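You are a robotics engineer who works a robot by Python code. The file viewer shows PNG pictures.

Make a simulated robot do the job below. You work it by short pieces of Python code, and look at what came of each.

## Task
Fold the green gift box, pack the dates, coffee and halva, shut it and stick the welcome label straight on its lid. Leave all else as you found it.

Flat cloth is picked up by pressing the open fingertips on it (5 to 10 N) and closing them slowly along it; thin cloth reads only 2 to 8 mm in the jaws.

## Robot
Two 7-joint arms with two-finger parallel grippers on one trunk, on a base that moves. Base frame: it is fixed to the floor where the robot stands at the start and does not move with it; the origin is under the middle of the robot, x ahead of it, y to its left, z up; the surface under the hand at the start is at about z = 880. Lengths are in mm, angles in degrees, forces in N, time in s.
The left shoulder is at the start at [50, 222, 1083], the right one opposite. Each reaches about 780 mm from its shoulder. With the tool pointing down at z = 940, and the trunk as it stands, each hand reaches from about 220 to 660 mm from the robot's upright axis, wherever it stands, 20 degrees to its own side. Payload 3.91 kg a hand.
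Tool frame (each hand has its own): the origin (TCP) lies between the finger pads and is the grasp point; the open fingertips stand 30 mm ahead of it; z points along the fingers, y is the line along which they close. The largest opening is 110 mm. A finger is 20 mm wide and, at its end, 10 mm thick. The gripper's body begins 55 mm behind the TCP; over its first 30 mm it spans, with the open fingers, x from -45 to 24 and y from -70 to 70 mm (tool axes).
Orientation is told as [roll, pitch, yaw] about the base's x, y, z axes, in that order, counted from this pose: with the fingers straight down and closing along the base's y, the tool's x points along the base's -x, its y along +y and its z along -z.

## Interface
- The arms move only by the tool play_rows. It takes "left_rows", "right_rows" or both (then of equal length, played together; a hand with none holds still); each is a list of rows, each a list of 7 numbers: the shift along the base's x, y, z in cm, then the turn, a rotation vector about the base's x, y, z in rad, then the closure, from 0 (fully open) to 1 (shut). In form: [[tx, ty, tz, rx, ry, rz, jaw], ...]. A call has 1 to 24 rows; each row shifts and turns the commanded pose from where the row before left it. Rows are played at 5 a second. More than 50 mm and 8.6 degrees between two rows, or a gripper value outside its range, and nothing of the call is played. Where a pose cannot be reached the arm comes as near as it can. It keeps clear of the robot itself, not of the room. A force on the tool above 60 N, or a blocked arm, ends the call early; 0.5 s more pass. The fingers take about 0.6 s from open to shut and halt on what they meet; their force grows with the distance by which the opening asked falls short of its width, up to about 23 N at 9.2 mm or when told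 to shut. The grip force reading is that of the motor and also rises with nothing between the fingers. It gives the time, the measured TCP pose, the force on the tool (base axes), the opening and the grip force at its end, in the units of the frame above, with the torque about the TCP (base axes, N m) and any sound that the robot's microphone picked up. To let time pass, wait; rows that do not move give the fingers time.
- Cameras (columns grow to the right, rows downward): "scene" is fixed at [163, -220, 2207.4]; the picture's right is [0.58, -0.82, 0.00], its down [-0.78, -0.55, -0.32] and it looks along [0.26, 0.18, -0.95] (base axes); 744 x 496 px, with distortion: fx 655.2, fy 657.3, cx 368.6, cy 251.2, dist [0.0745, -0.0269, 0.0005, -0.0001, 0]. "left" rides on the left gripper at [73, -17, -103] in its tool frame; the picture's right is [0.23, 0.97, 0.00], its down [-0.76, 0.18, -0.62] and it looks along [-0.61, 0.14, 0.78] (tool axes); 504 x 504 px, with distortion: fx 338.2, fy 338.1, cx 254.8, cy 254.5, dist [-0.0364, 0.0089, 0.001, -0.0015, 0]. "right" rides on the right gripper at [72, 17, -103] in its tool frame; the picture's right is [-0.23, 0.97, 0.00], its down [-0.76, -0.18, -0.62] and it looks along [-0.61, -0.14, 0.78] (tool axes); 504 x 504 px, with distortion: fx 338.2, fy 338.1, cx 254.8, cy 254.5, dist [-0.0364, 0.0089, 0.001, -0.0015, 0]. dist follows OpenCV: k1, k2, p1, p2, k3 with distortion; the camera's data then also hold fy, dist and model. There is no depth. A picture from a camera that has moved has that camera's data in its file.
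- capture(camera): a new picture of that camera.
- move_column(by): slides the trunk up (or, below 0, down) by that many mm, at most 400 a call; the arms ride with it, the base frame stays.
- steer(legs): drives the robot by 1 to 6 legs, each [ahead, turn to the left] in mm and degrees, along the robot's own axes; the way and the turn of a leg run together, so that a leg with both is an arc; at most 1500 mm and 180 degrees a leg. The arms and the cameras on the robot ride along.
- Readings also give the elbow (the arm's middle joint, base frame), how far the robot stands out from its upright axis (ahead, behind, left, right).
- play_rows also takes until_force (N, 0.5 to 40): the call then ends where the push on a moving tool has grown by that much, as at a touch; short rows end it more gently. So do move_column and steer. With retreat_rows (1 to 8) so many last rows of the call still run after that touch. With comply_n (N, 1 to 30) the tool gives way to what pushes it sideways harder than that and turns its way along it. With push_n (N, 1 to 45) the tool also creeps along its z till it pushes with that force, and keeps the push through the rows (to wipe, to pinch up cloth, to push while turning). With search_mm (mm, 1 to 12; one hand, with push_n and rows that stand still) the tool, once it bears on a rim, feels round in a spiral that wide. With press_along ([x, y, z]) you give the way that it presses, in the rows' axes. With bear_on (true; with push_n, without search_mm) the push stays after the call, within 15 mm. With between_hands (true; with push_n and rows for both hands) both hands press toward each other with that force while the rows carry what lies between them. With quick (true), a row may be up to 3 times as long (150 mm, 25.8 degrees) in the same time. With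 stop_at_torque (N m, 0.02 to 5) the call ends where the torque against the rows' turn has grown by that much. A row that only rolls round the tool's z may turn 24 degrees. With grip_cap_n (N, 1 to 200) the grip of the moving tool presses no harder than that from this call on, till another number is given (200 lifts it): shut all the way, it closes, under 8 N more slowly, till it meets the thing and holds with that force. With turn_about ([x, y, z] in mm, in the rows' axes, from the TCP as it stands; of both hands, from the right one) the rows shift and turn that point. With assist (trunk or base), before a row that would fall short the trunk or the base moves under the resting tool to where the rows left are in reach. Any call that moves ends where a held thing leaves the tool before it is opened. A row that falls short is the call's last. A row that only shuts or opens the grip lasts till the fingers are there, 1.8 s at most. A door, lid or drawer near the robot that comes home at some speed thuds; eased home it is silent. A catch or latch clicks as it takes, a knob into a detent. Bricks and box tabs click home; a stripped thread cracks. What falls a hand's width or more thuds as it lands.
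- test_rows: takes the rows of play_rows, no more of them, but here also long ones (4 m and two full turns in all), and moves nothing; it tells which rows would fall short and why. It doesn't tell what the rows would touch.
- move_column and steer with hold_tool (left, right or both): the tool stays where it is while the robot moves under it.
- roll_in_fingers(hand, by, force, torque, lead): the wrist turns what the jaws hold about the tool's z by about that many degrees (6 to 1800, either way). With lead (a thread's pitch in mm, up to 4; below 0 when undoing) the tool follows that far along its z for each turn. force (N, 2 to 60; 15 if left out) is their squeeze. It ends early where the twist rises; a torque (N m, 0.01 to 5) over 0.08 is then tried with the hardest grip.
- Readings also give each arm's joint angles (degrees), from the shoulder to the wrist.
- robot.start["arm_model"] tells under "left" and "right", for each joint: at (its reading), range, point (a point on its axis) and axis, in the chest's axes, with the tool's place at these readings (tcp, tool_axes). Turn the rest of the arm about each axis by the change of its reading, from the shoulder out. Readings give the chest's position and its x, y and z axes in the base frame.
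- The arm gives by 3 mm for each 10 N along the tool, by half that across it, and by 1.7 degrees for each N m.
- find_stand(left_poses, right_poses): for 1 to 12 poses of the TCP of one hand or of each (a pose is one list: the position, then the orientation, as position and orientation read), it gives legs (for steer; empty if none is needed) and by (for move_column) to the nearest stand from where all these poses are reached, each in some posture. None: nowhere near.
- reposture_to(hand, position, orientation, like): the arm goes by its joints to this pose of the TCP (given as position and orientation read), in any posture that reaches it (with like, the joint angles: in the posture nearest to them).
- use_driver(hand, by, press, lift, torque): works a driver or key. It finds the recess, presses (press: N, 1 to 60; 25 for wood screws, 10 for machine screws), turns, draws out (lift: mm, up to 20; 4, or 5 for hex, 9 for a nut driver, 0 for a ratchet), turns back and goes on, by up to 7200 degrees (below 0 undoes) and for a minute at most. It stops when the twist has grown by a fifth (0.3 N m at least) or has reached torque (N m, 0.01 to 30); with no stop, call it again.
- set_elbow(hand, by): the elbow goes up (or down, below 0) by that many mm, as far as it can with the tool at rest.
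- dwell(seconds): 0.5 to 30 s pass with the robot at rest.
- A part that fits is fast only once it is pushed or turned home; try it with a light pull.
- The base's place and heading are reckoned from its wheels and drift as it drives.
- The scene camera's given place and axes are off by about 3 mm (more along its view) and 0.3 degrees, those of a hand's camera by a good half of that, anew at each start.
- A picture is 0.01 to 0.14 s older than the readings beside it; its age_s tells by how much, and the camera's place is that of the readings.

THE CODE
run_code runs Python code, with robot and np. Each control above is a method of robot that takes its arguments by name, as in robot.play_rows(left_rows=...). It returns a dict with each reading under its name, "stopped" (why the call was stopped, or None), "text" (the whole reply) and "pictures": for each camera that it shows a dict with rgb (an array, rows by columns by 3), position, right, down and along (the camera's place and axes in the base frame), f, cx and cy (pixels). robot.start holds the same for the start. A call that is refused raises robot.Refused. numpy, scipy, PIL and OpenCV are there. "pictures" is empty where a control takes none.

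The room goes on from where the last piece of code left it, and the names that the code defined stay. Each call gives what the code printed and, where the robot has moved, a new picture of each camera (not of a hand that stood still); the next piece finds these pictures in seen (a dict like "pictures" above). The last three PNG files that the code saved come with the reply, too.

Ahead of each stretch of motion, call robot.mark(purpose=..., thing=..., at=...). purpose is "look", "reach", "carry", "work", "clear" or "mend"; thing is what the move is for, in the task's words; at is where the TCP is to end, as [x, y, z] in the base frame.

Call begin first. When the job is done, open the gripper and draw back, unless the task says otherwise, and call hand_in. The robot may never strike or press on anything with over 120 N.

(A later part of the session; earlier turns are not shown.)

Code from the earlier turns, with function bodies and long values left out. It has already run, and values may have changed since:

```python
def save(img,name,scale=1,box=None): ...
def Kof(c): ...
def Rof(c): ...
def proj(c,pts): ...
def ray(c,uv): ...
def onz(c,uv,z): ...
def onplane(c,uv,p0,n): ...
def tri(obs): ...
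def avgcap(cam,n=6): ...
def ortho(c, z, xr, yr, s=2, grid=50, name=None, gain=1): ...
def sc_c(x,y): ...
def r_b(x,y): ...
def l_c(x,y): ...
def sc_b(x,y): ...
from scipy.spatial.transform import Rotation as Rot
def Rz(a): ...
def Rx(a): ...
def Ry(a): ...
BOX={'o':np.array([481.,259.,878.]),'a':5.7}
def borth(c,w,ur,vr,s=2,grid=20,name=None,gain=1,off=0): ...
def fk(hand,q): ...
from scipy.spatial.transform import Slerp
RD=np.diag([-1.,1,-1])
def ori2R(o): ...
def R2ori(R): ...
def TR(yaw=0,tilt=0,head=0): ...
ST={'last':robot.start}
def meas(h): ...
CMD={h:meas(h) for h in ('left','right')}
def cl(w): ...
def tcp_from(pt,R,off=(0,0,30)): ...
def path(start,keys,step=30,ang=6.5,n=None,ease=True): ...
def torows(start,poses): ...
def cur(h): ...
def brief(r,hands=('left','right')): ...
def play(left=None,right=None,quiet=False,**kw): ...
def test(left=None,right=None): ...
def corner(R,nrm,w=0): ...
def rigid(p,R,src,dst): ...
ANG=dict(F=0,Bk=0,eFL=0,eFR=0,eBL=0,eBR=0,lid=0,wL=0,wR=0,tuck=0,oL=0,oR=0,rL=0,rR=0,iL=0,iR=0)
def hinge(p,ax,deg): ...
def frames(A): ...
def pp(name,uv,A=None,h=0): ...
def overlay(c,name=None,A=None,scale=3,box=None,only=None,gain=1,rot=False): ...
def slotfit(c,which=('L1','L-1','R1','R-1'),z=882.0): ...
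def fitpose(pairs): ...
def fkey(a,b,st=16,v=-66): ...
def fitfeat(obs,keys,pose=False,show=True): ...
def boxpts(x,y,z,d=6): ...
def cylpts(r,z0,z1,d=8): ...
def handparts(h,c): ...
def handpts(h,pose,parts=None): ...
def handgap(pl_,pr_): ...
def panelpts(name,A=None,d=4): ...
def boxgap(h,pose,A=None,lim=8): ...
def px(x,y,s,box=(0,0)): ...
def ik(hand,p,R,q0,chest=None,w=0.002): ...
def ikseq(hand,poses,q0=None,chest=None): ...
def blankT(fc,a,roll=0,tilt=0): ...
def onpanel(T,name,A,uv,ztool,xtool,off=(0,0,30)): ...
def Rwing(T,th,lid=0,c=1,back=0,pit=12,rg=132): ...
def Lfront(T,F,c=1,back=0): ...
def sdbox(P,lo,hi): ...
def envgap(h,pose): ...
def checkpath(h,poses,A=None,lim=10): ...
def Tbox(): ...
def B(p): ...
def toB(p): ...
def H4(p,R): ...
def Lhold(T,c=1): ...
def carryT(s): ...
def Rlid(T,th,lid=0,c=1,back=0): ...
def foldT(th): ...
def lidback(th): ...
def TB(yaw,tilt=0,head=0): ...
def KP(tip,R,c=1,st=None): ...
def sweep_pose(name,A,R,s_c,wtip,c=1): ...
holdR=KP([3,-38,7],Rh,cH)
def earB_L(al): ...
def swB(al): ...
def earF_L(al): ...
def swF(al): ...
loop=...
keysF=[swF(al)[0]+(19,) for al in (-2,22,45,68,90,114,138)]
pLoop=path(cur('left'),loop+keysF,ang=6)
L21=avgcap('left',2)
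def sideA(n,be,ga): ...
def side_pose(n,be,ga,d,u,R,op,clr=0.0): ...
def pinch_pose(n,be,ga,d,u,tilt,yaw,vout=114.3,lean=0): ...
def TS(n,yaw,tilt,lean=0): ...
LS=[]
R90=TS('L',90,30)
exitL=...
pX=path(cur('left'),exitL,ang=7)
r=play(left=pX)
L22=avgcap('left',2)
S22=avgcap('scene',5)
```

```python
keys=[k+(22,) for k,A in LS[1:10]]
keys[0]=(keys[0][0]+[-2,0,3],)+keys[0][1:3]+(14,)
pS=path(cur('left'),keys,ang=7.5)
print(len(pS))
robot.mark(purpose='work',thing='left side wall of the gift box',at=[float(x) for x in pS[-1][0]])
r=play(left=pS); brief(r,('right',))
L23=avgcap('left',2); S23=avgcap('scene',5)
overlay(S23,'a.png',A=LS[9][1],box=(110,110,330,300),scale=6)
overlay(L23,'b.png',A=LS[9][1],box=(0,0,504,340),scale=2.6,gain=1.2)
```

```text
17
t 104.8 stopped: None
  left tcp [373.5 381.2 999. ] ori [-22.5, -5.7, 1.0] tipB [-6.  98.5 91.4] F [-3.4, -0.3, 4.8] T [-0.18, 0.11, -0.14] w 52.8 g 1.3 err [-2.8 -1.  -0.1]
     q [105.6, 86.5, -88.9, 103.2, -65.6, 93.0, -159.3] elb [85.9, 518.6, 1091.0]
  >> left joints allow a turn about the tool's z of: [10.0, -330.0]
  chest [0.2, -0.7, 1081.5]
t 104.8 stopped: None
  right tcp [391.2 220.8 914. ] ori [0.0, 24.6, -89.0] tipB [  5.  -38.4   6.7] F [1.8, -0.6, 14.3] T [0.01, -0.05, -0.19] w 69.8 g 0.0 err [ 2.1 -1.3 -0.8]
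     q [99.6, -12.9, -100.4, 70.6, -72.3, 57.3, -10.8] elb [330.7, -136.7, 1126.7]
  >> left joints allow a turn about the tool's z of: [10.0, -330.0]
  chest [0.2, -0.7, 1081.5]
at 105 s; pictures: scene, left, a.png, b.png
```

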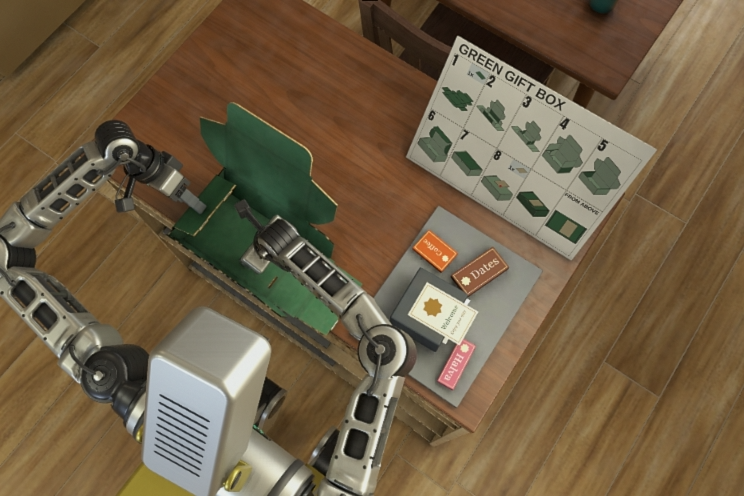

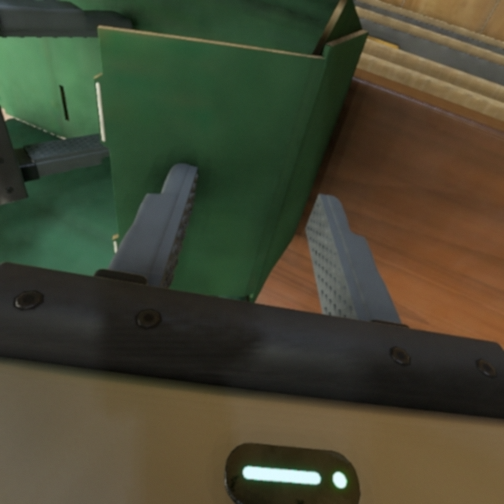

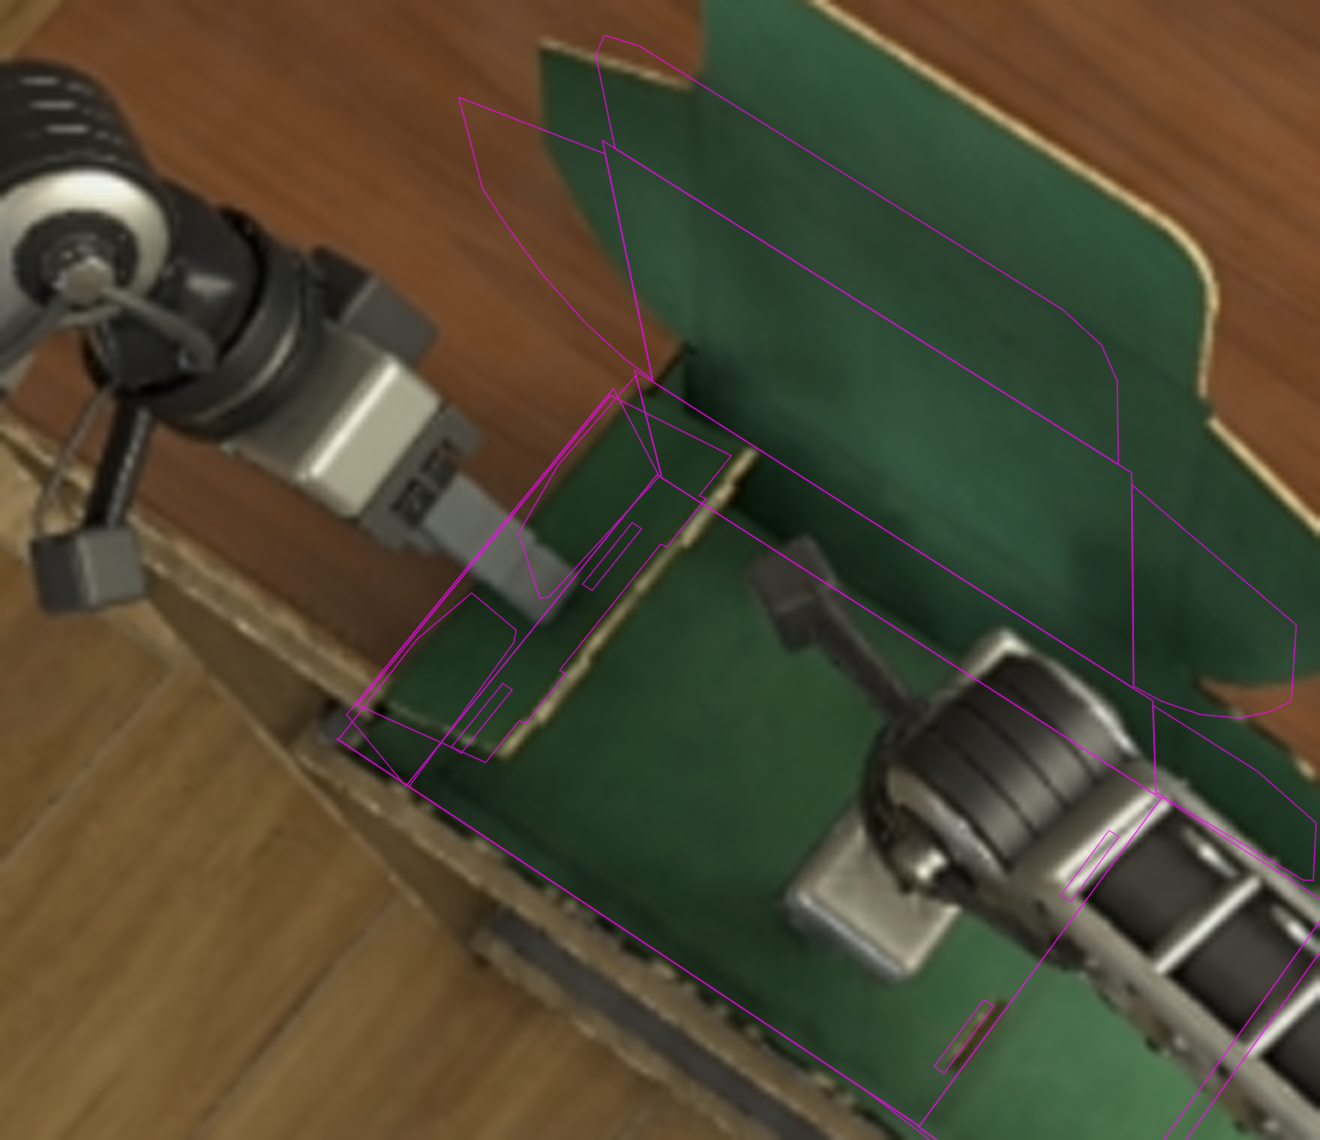

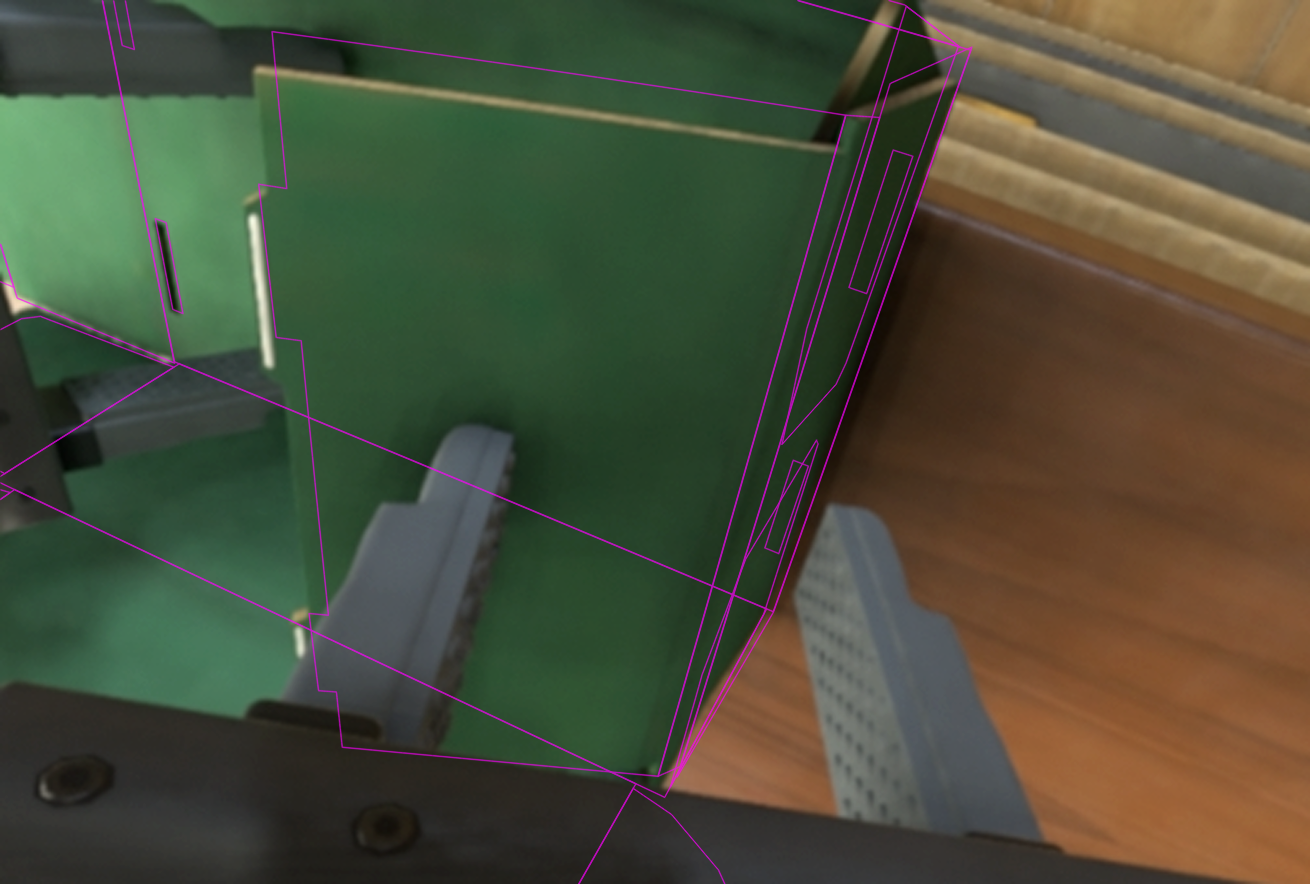

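```python
R23=avgcap('right',2); S23=avgcap('scene',10)
ANG.update(LS[9][1])
save(S23['rgb'],'a.png',8,(160,95,345,260))
ANG.update(Bk=70)
sb=(110,110)
obs=[(S23,'wL',(255,165.5),px(541,41,6,sb),0),(S23,'lid',(284,102.5),px(697,80,6,sb),0),(S23,'Bk',(145.5,110.5),px(688,348,6,sb),0),(S23,'lid',(284,-102.5),px(1208,408,6,sb),0),(S23,'Bk',(145.5,-110.5),px(1200,685,6,sb),0),
(S23,'iL',(-65.5,263),px(503,754,6,sb),0),(S23,'iL',(65.5,263),px(753,452,6,sb),0),(L23,'iL',(-65.5,263),px(257,70,2.6),0),(L23,'iL',(-68.5,192.5),px(843,150,2.6),0),(L23,'oL',(-72.5,186),px(858,113,2.6),0),(L23,'oL',(-72.5,112.7),px(955,82,2.6),0),(L23,'slotR1',(37.5,-106.5),px(169,267,2.6),1),(S23,'slotR-1',(-37.5,-106.5),px(976,1038,6,sb),1)]
x=fitfeat(obs,['Bk','lid','oL','rL','iL'],pose=True)
BOX['o'][:2]=x[5:7]; BOX['a']=x[7]; ANG.update(dict(zip(['Bk','lid','oL','rL','iL'],x[:5])))
overlay(L23,'b.png',box=(0,0,504,340),scale=2.6,gain=1.3)
overlay(R23,'c.png',box=(0,0,504,340),scale=2.6,gain=1.3)
```

```text
{'Bk': np.float64(69.9), 'lid': np.float64(3.1), 'oL': np.float64(92.2), 'rL': np.float64(1.0), 'iL': np.float64(57.2), 'x': np.float64(387.5), 'y': np.float64(269.4), 'a': np.float64(0.4)} res [ 0.  -0.7 -1.  -1.  -1.3 -1.7 -0.1  0.2 -1.8 -1.7 -2.8 -0.9 -2.5 -1.1  2.6 -0.3 -3.9  1.5 -0.3  0.8  1.1 -3.5 -3.6 -0.2 -1.4 -0.3]
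at 105 s; pictures: a.png, b.png, c.png
```

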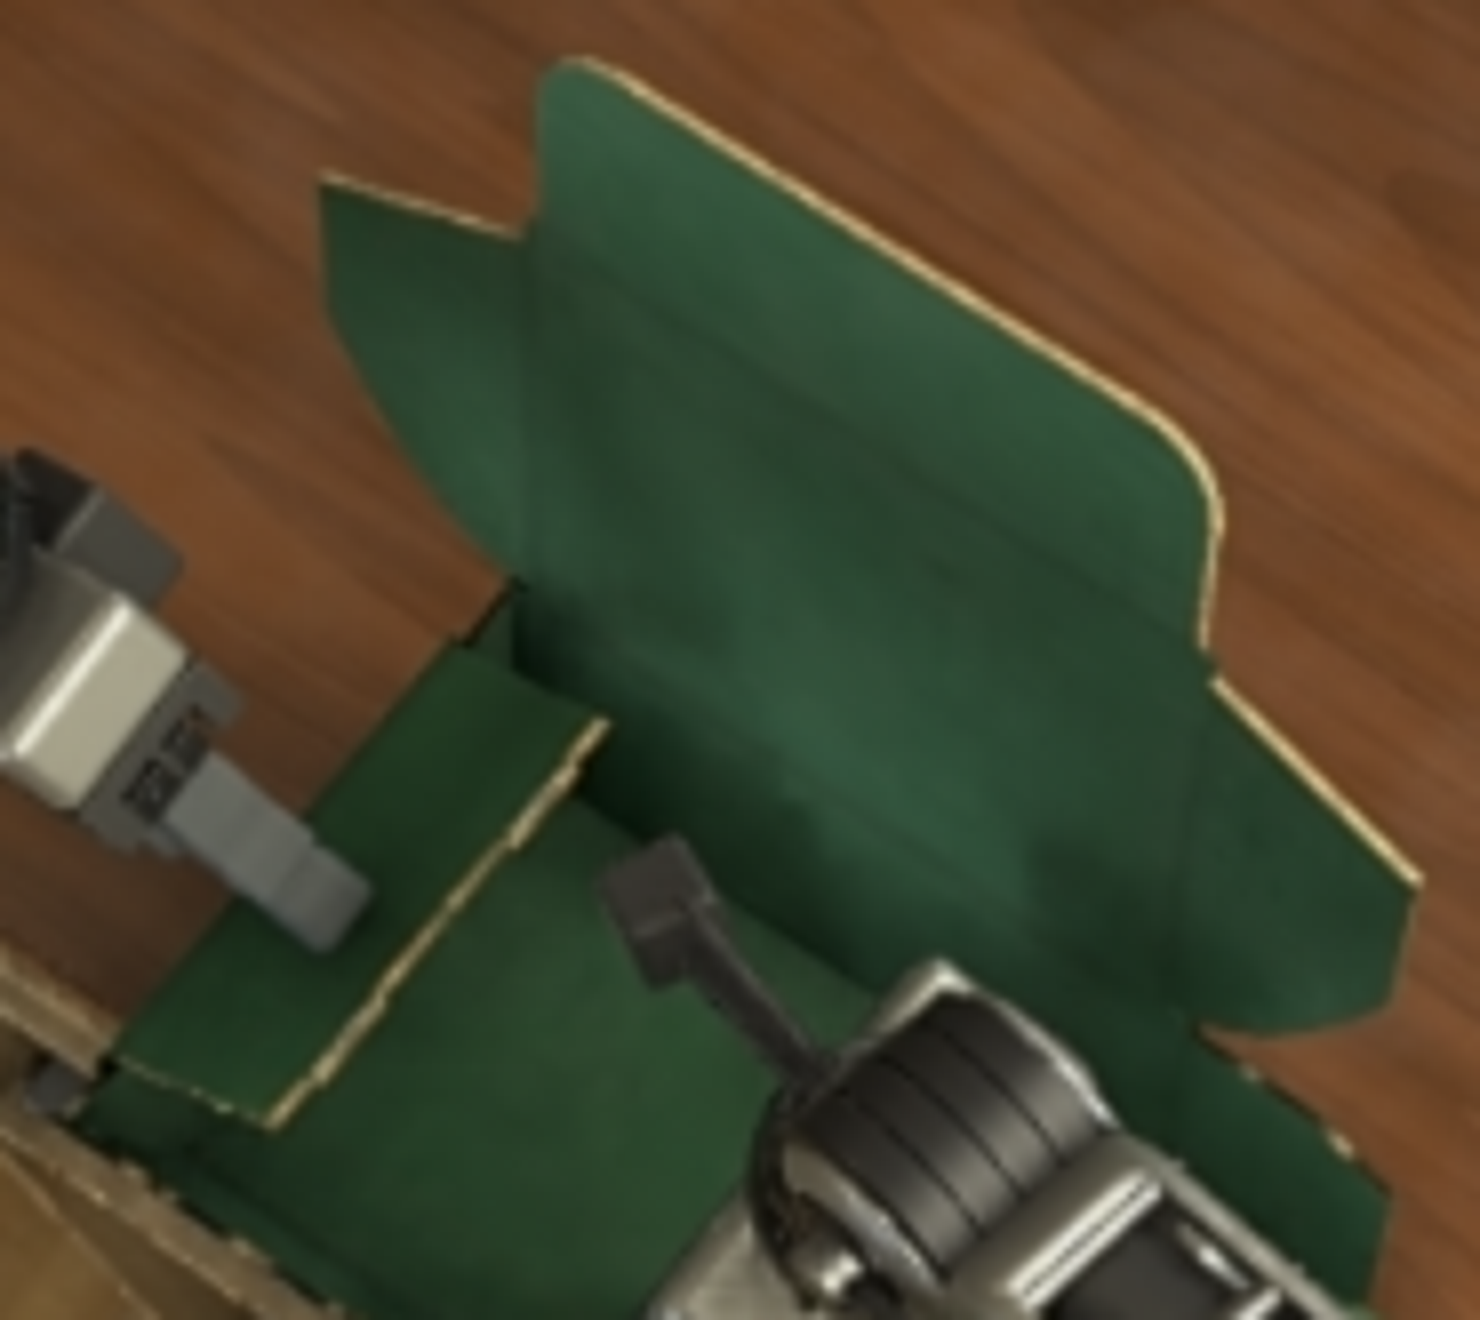

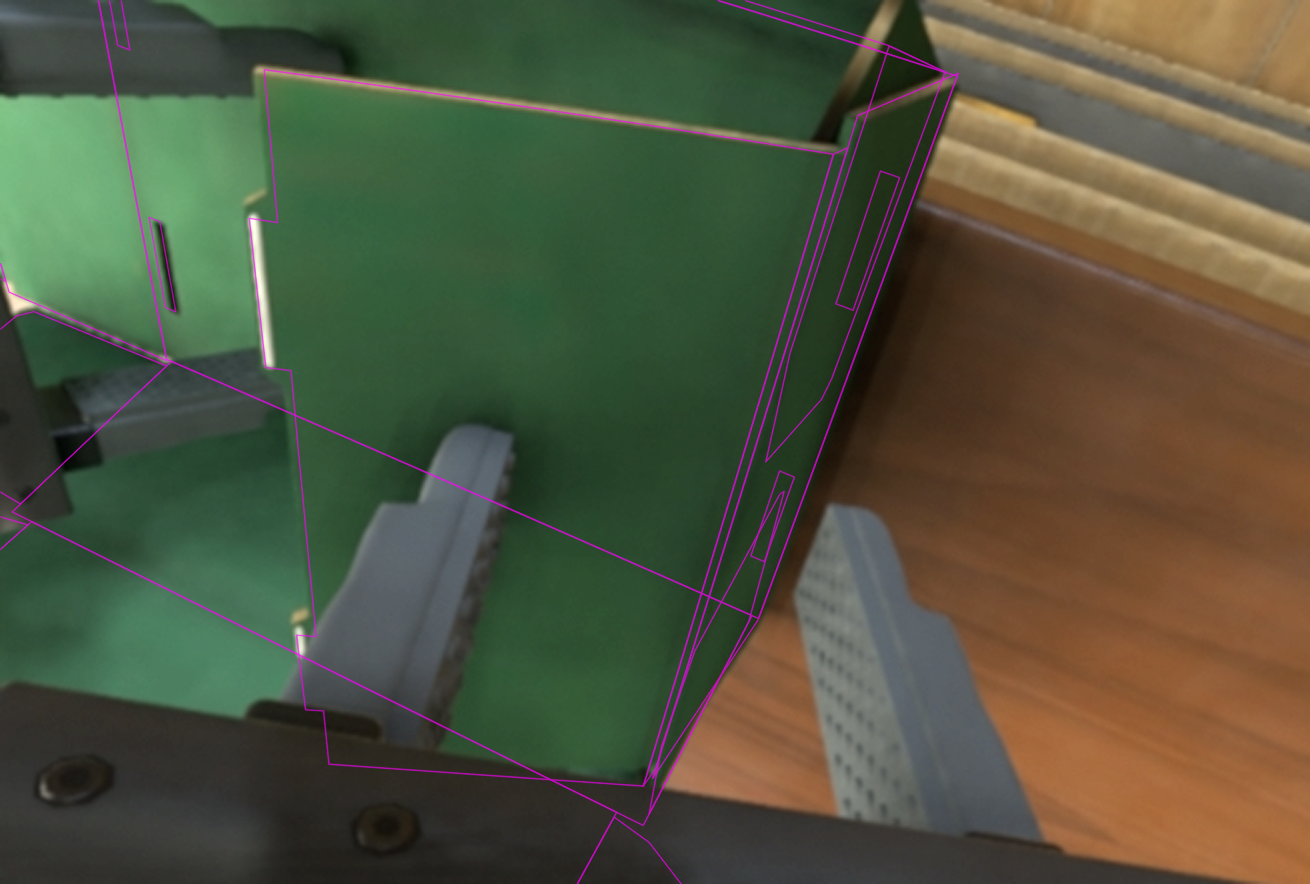

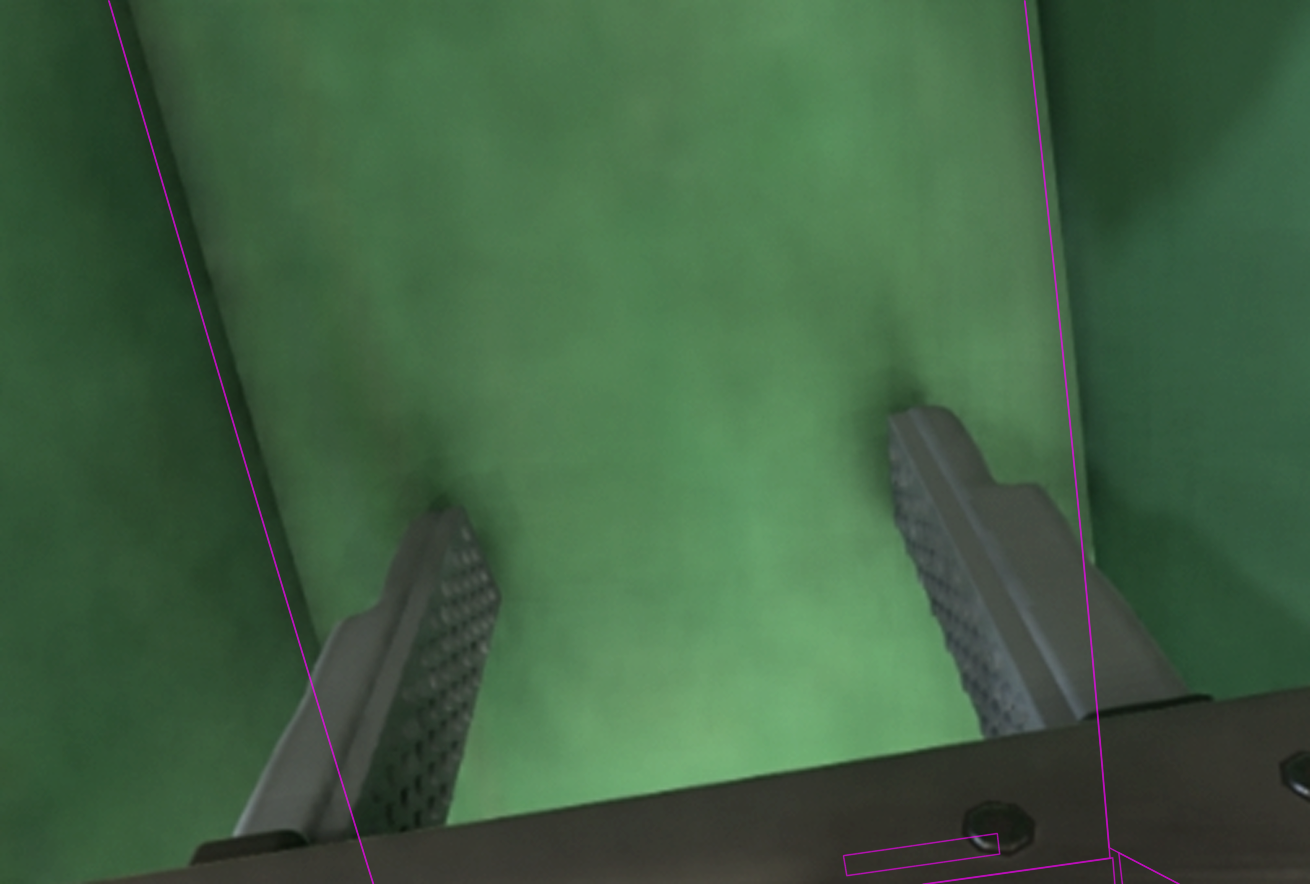

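```python
p0,R0_,c0=cur('left')
d=Rz(BOX['a'])@np.array([-1.5,13,9.])
robot.mark(purpose='mend',thing='left side wall of the gift box',at=[float(x) for x in p0+d])
r=play(left=[(p0+d*s,R0_,c0) for s in(.3,.7,1,1,1)]); brief(r,('right',))
L24=avgcap('left',2); S24=avgcap('scene',8)
overlay(S24,'a.png',box=(160,95,345,260),scale=7)
overlay(L24,'b.png',box=(0,0,504,340),scale=2.6,gain=1.3)
```

```text
t 105.9 stopped: None
  left tcp [ 375.3  394.7 1008.1] ori [-22.3, -5.6, 1.4] tipB [ -8.4 114.1 100.5] F [-1.7, 0.8, 1.7] T [-0.05, 0.02, -0.02] w 52.6 g 0.0 err [ 0.6 -0.5 -0. ]
     q [106.1, 86.5, -87.9, 100.8, -65.6, 95.3, -160.7] elb [86.4, 519.2, 1093.5]
  >> left joints allow a turn about the tool's z of: [10.0, -330.0]
  chest [0.4, -0.6, 1081.4]
t 105.9 stopped: None
  right tcp [391.2 220.9 914. ] ori [-0.1, 24.4, -89.2] tipB [  3.2 -36.1   6.7] F [0.2, -0.8, 14.0] T [0.04, -0.08, -0.22] w 69.8 g 0.1 err [ 2.1 -1.2 -0.8]
     q [99.6, -12.9, -100.4, 70.7, -72.3, 57.3, -10.8] elb [330.7, -136.7, 1126.7]
  >> left joints allow a turn about the tool's z of: [10.0, -330.0]
  chest [0.4, -0.6, 1081.4]
at 106 s; pictures: scene, left, a.png, b.png
```

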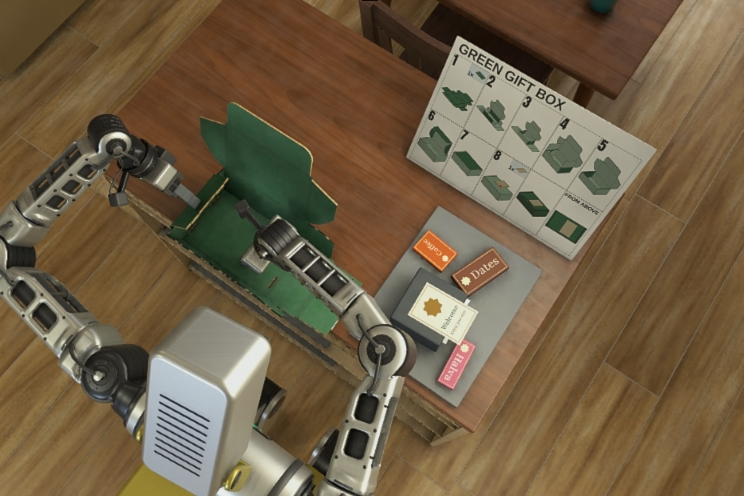

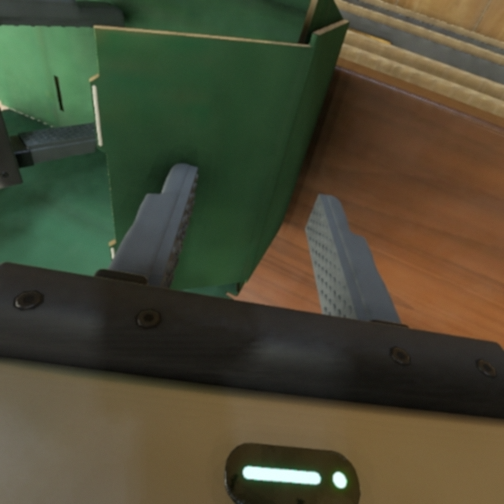

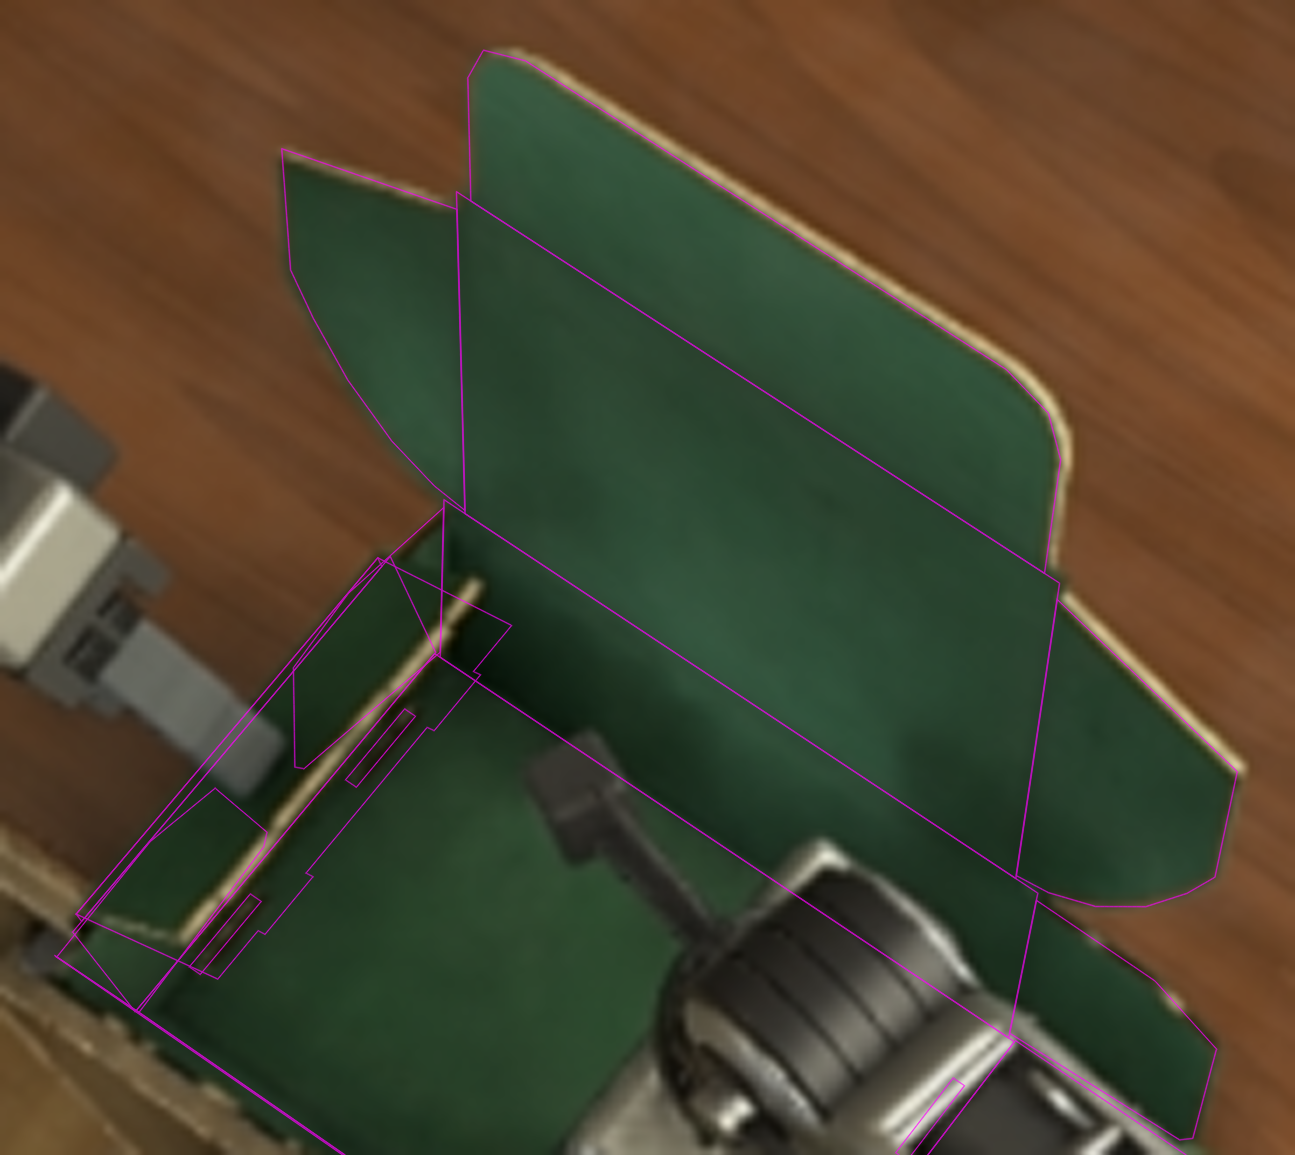

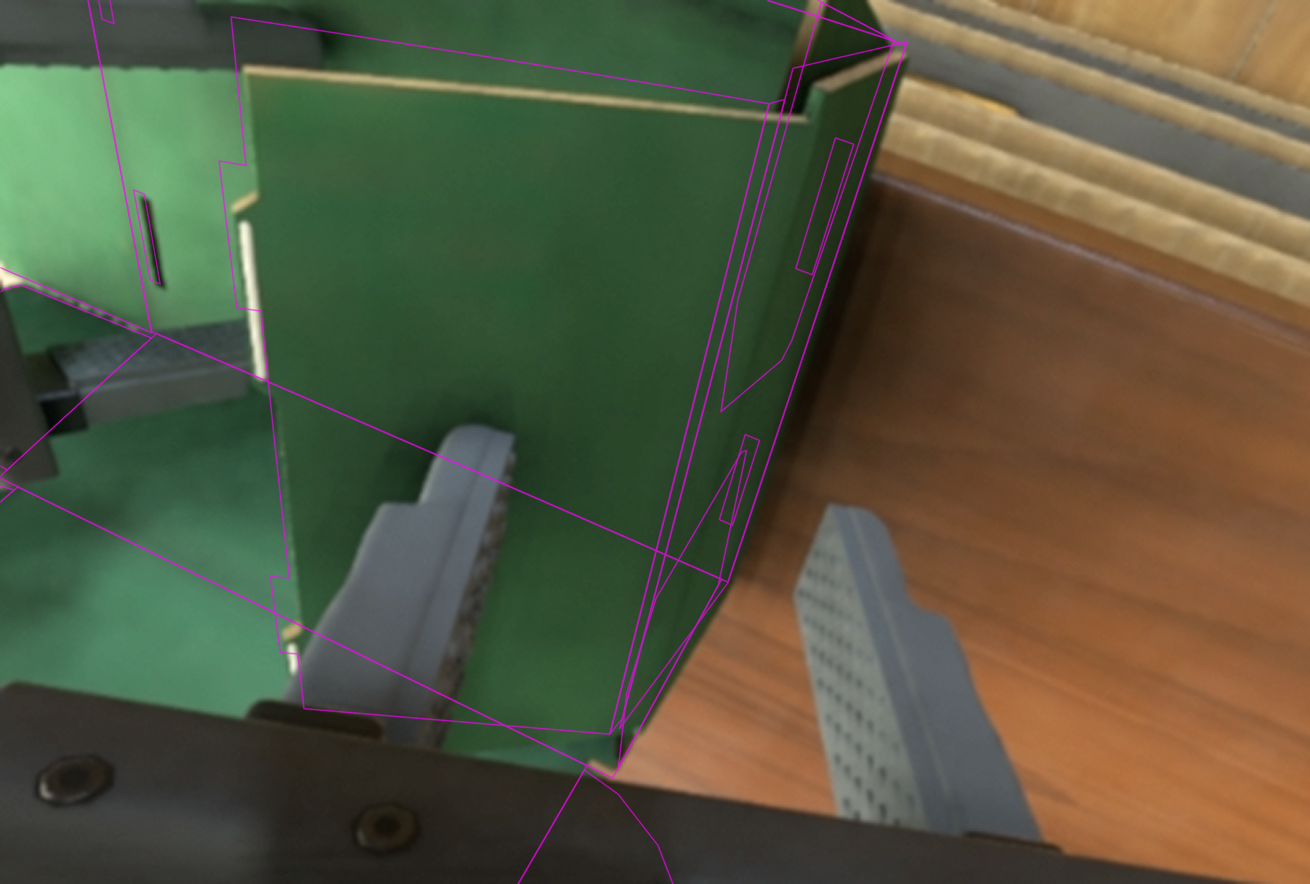

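```python
BOX['o'][:2]=[388,270]; ANG.update(F=80,Bk=70.5,lid=2,oL=87,rL=15,iL=30)
def Rwall(th,c=1,back=0,T=None,pit=20):
    s,c_=np.sin(np.radians(pit)),np.cos(np.radians(pit))
    p,R=onpanel(Tbox() if T is None else T,'Bk',dict(ANG,Bk=th),(72+56+back*s,-96-back*c_),(-s,c_,0),(1,0,0)); return (p,R,c)
p0,R0_=meas('right'); CMD['right']=(p0-[0,0,5],R0_)
pre=Rwall(70.5,cl(34),98); g=Rwall(70.5,cl(30))
sl=Slerp([0,1],Rot.from_matrix([R0_,pre[1]]))([0.08,0.5,0.9]).as_matrix()
keysR=[KP([4,-52,36],sl[0],cl(66),22),KP([14,-135,84],sl[1],cl(45)),KP([62,-194,88],sl[2],cl(36)),pre]
pR=path(cur('right'),keysR,step=32,ang=7.5)
checkpath('right',pR,lim=12)
for th in (70.5,80,90): print(boxgap('right',Rwall(th),dict(ANG,Bk=th),12),envgap('right',Rwall(th)))
test(right=pR+[g,Rwall(90)])
```

```text
0 [('finger', 'base', 7.3)]
right 11 {'stand': 0, 'table': 8, 'tray': 35, 'card': 213}
([('finger', 'Bk', 0.0), ('finger', 'lid', 4.4), ('finger', 'eBR', 0.4), ('body', 'eBR', 10.1), ('finger', 'wR', 4.0)], {}) {'stand': 8, 'table': 20, 'tray': 48, 'card': 213}
([('finger', 'Bk', 0.0), ('finger', 'lid', 4.4), ('finger', 'eBR', 0.4), ('body', 'eBR', 10.1), ('finger', 'wR', 4.0)], {}) {'stand': 14, 'table': 32, 'tray': 53, 'card': 225}
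([('finger', 'Bk', 0.0), ('finger', 'lid', 4.4), ('finger', 'eBR', 0.4), ('body', 'eBR', 10.1), ('finger', 'wR', 4.0)], {}) {'stand': 16, 'table': 44, 'tray': 55, 'card': 234}
every row is in reach
at 106 s; pictures: scene
```

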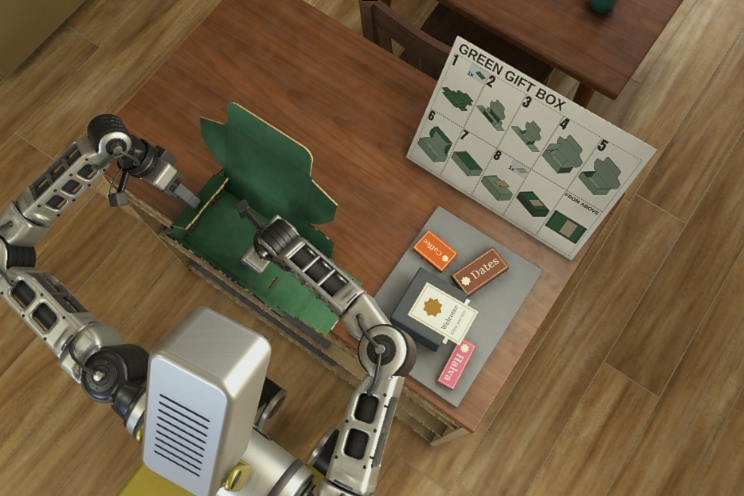

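```python
def Rwall(th,c=1,back=0,up=0,pit=23):
    s,c_=np.sin(np.radians(pit)),np.cos(np.radians(pit))
    p,R=onpanel(Tbox(),'Bk',dict(ANG,Bk=th),(72+57+back*s+up,-97-back*c_),(-s,c_,0),(1,0,0)); return (p,R,c)
pre=Rwall(70.5,cl(34),98,12); g=Rwall(70.5,cl(30))
sl=Slerp([0,1],Rot.from_matrix([R0_,pre[1]]))([0.08,0.5,0.9]).as_matrix()
keysR=[KP([4,-52,36],sl[0],cl(66),22),KP([14,-135,92],sl[1],cl(45)),KP([64,-194,106],sl[2],cl(36)),pre]
pR=path(cur('right'),keysR,step=32,ang=7.5)
checkpath('right',pR,lim=12)
for b in (0,25,50,75): print(boxgap('right',Rwall(70.5,cl(30),b,b*12/98),lim=9),envgap('right',Rwall(70.5,1,b,b*12/98)))
robot.mark(purpose='reach',thing='back wall of the gift box',at=[float(x) for x in g[0]])
r=play(right=pR); brief(r,('left',))
R25=avgcap('right',2); S25=avgcap('scene',4)
overlay(R25,'b.png',box=(0,0,504,340),scale=2.6,gain=1.2)
```

```text
0 [('finger', 'base', 7.1)]
right 11 {'stand': 23, 'table': 8, 'tray': 56, 'card': 213}
([], {}) {'stand': 21, 'table': 26, 'tray': 53, 'card': 213}
([], {}) {'stand': 23, 'table': 38, 'tray': 49, 'card': 213}
([], {}) {'stand': 26, 'table': 50, 'tray': 52, 'card': 213}
([], {}) {'stand': 26, 'table': 62, 'tray': 53, 'card': 213}
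t 108.5 stopped: None
  right tcp [497.4  57.7 990.7] ori [-41.5, 60.3, -126.1] tipB [ 103.5 -185.6   99.6] F [-0.1, -0.2, 0.2] T [0.01, 0.01, -0.03] w 35.2 g 0.1 err [-4.6  1.7 -2.7]
     q [77.5, 23.0, -73.0, 75.1, -47.1, 57.5, -43.1] elb [327.6, -318.1, 1025.8]
  >> right joints allow a turn about the tool's z of: [260.0, -140.0]
  chest [-0.8, -0.5, 1081.1]
t 108.5 stopped: None
  left tcp [ 375.9  393.9 1007.3] ori [-22.4, -5.7, 1.5] tipB [ -8.2 112.6  99.7] F [-0.2, -0.2, 1.2] T [-0.06, 0.02, -0.02] w 52.7 g 0.2 err [ 1.2 -1.3 -0.8]
     q [106.2, 86.4, -87.9, 100.7, -65.6, 95.5, -160.6] elb [86.4, 519.2, 1093.5]
  >> right joints allow a turn about the tool's z of: [260.0, -140.0]
  chest [-0.8, -0.5, 1081.1]
at 109 s; pictures: scene, right, b.png
```

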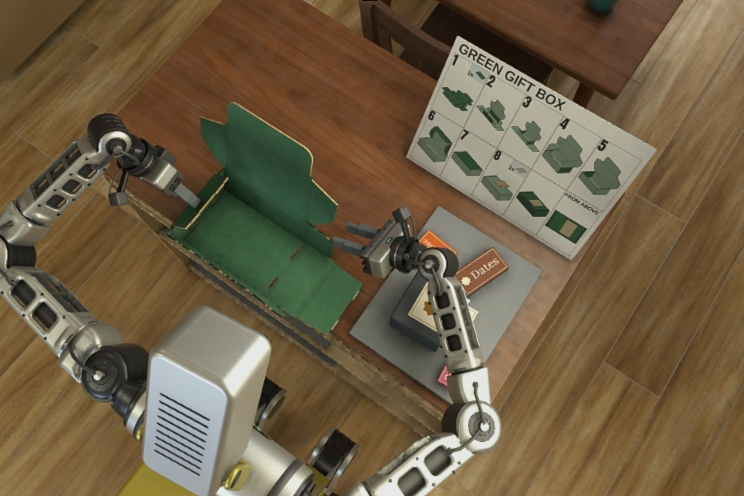

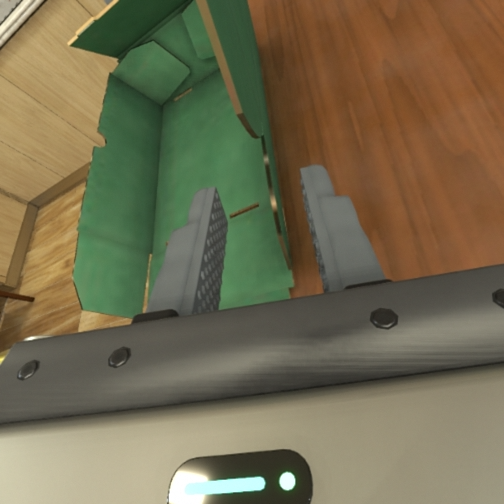

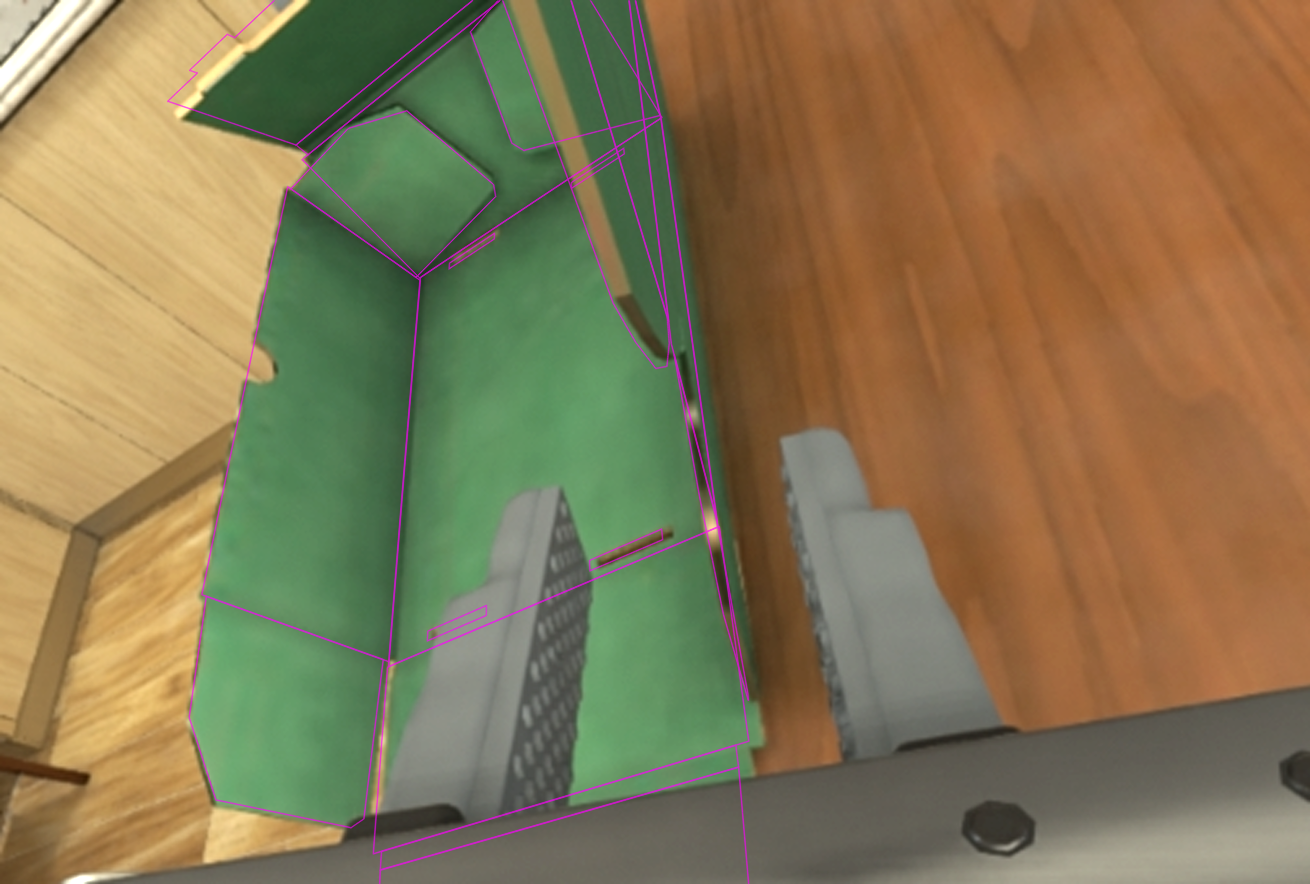

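```python
CMD['right']=meas('right')
BOX['o'][:2]=[389,270]
g=Rwall(70.5,cl(26))
pR=path(cur('right'),[Rwall(70.5,cl(32),45,5),g],step=24)
r=play(right=pR+[(g[0],g[1],cl(10)),(g[0],g[1],1.0),(g[0],g[1],1.0)])
pR=[Rwall(t) for t in (73,78,83,87,89.5,90)]
robot.mark(purpose='work',thing='back wall of the gift box',at=[float(x) for x in pR[-1][0]])
r=play(right=pR); brief(r,('left',))
ANG.update(Bk=90,lid=0)
R26=avgcap('right',2); S26=avgcap('scene',4); L26=avgcap('left',2)
overlay(S26,'a.png',box=(160,95,345,260),scale=6)
overlay(R26,'b.png',box=(0,0,504,340),scale=2.6,gain=1.2)
overlay(L26,'c.png',box=(0,0,504,340),scale=2.6,gain=1.2)
```

```text
t 111.4 stopped: None
  right tcp [487.5 146.  946.4] ori [-42.3, 59.9, -128.1] tipB [ 93.8 -97.1  55.3] F [-1.2, 0.3, 0.9] T [0.04, 0.11, 0.13] w 2.5 g 23.4 err [ 2.  -0.1  0.4]
     q [75.1, 10.4, -78.5, 68.4, -49.4, 48.1, -43.6] elb [337.3, -256.6, 1009.1]
  >> right joints allow a turn about the tool's z of: [270.0, -130.0]
  chest [-0.3, -0.6, 1082.3]
t 113.6 stopped: None
  right tcp [464.7 147.  950.9] ori [-1.2, 67.2, -90.8] tipB [ 74.8 -95.9  59.3] F [-0.3, -1.5, 0.0] T [0.21, 0.03, 0.17] w 2.5 g 22.9 err [2.1 1.1 0.7]
     q [76.9, 16.0, -82.7, 83.8, -61.6, 34.0, -45.2] elb [334.3, -284.9, 1015.5]
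  >> right joints allow a turn about the tool's z of: [300.0, -130.0]
  chest [-0.2, -0.8, 1082.3]
t 113.6 stopped: None
  left tcp [ 375.9  393.5 1006.9] ori [-22.2, -5.9, 1.7] tipB [ -9.1 112.3  99.3] F [0.8, 0.1, 1.8] T [-0.08, 0.01, 0.03] w 52.5 g 0.1 err [ 1.2 -1.7 -1.2]
     q [106.0, 86.8, -87.9, 101.3, -65.8, 94.8, -160.6] elb [83.9, 515.8, 1091.8]
  >> right joints allow a turn about the tool's z of: [300.0, -130.0]
  chest [-0.2, -0.8, 1082.3]
at 114 s; pictures: scene, right, a.png, b.png, c.png
```

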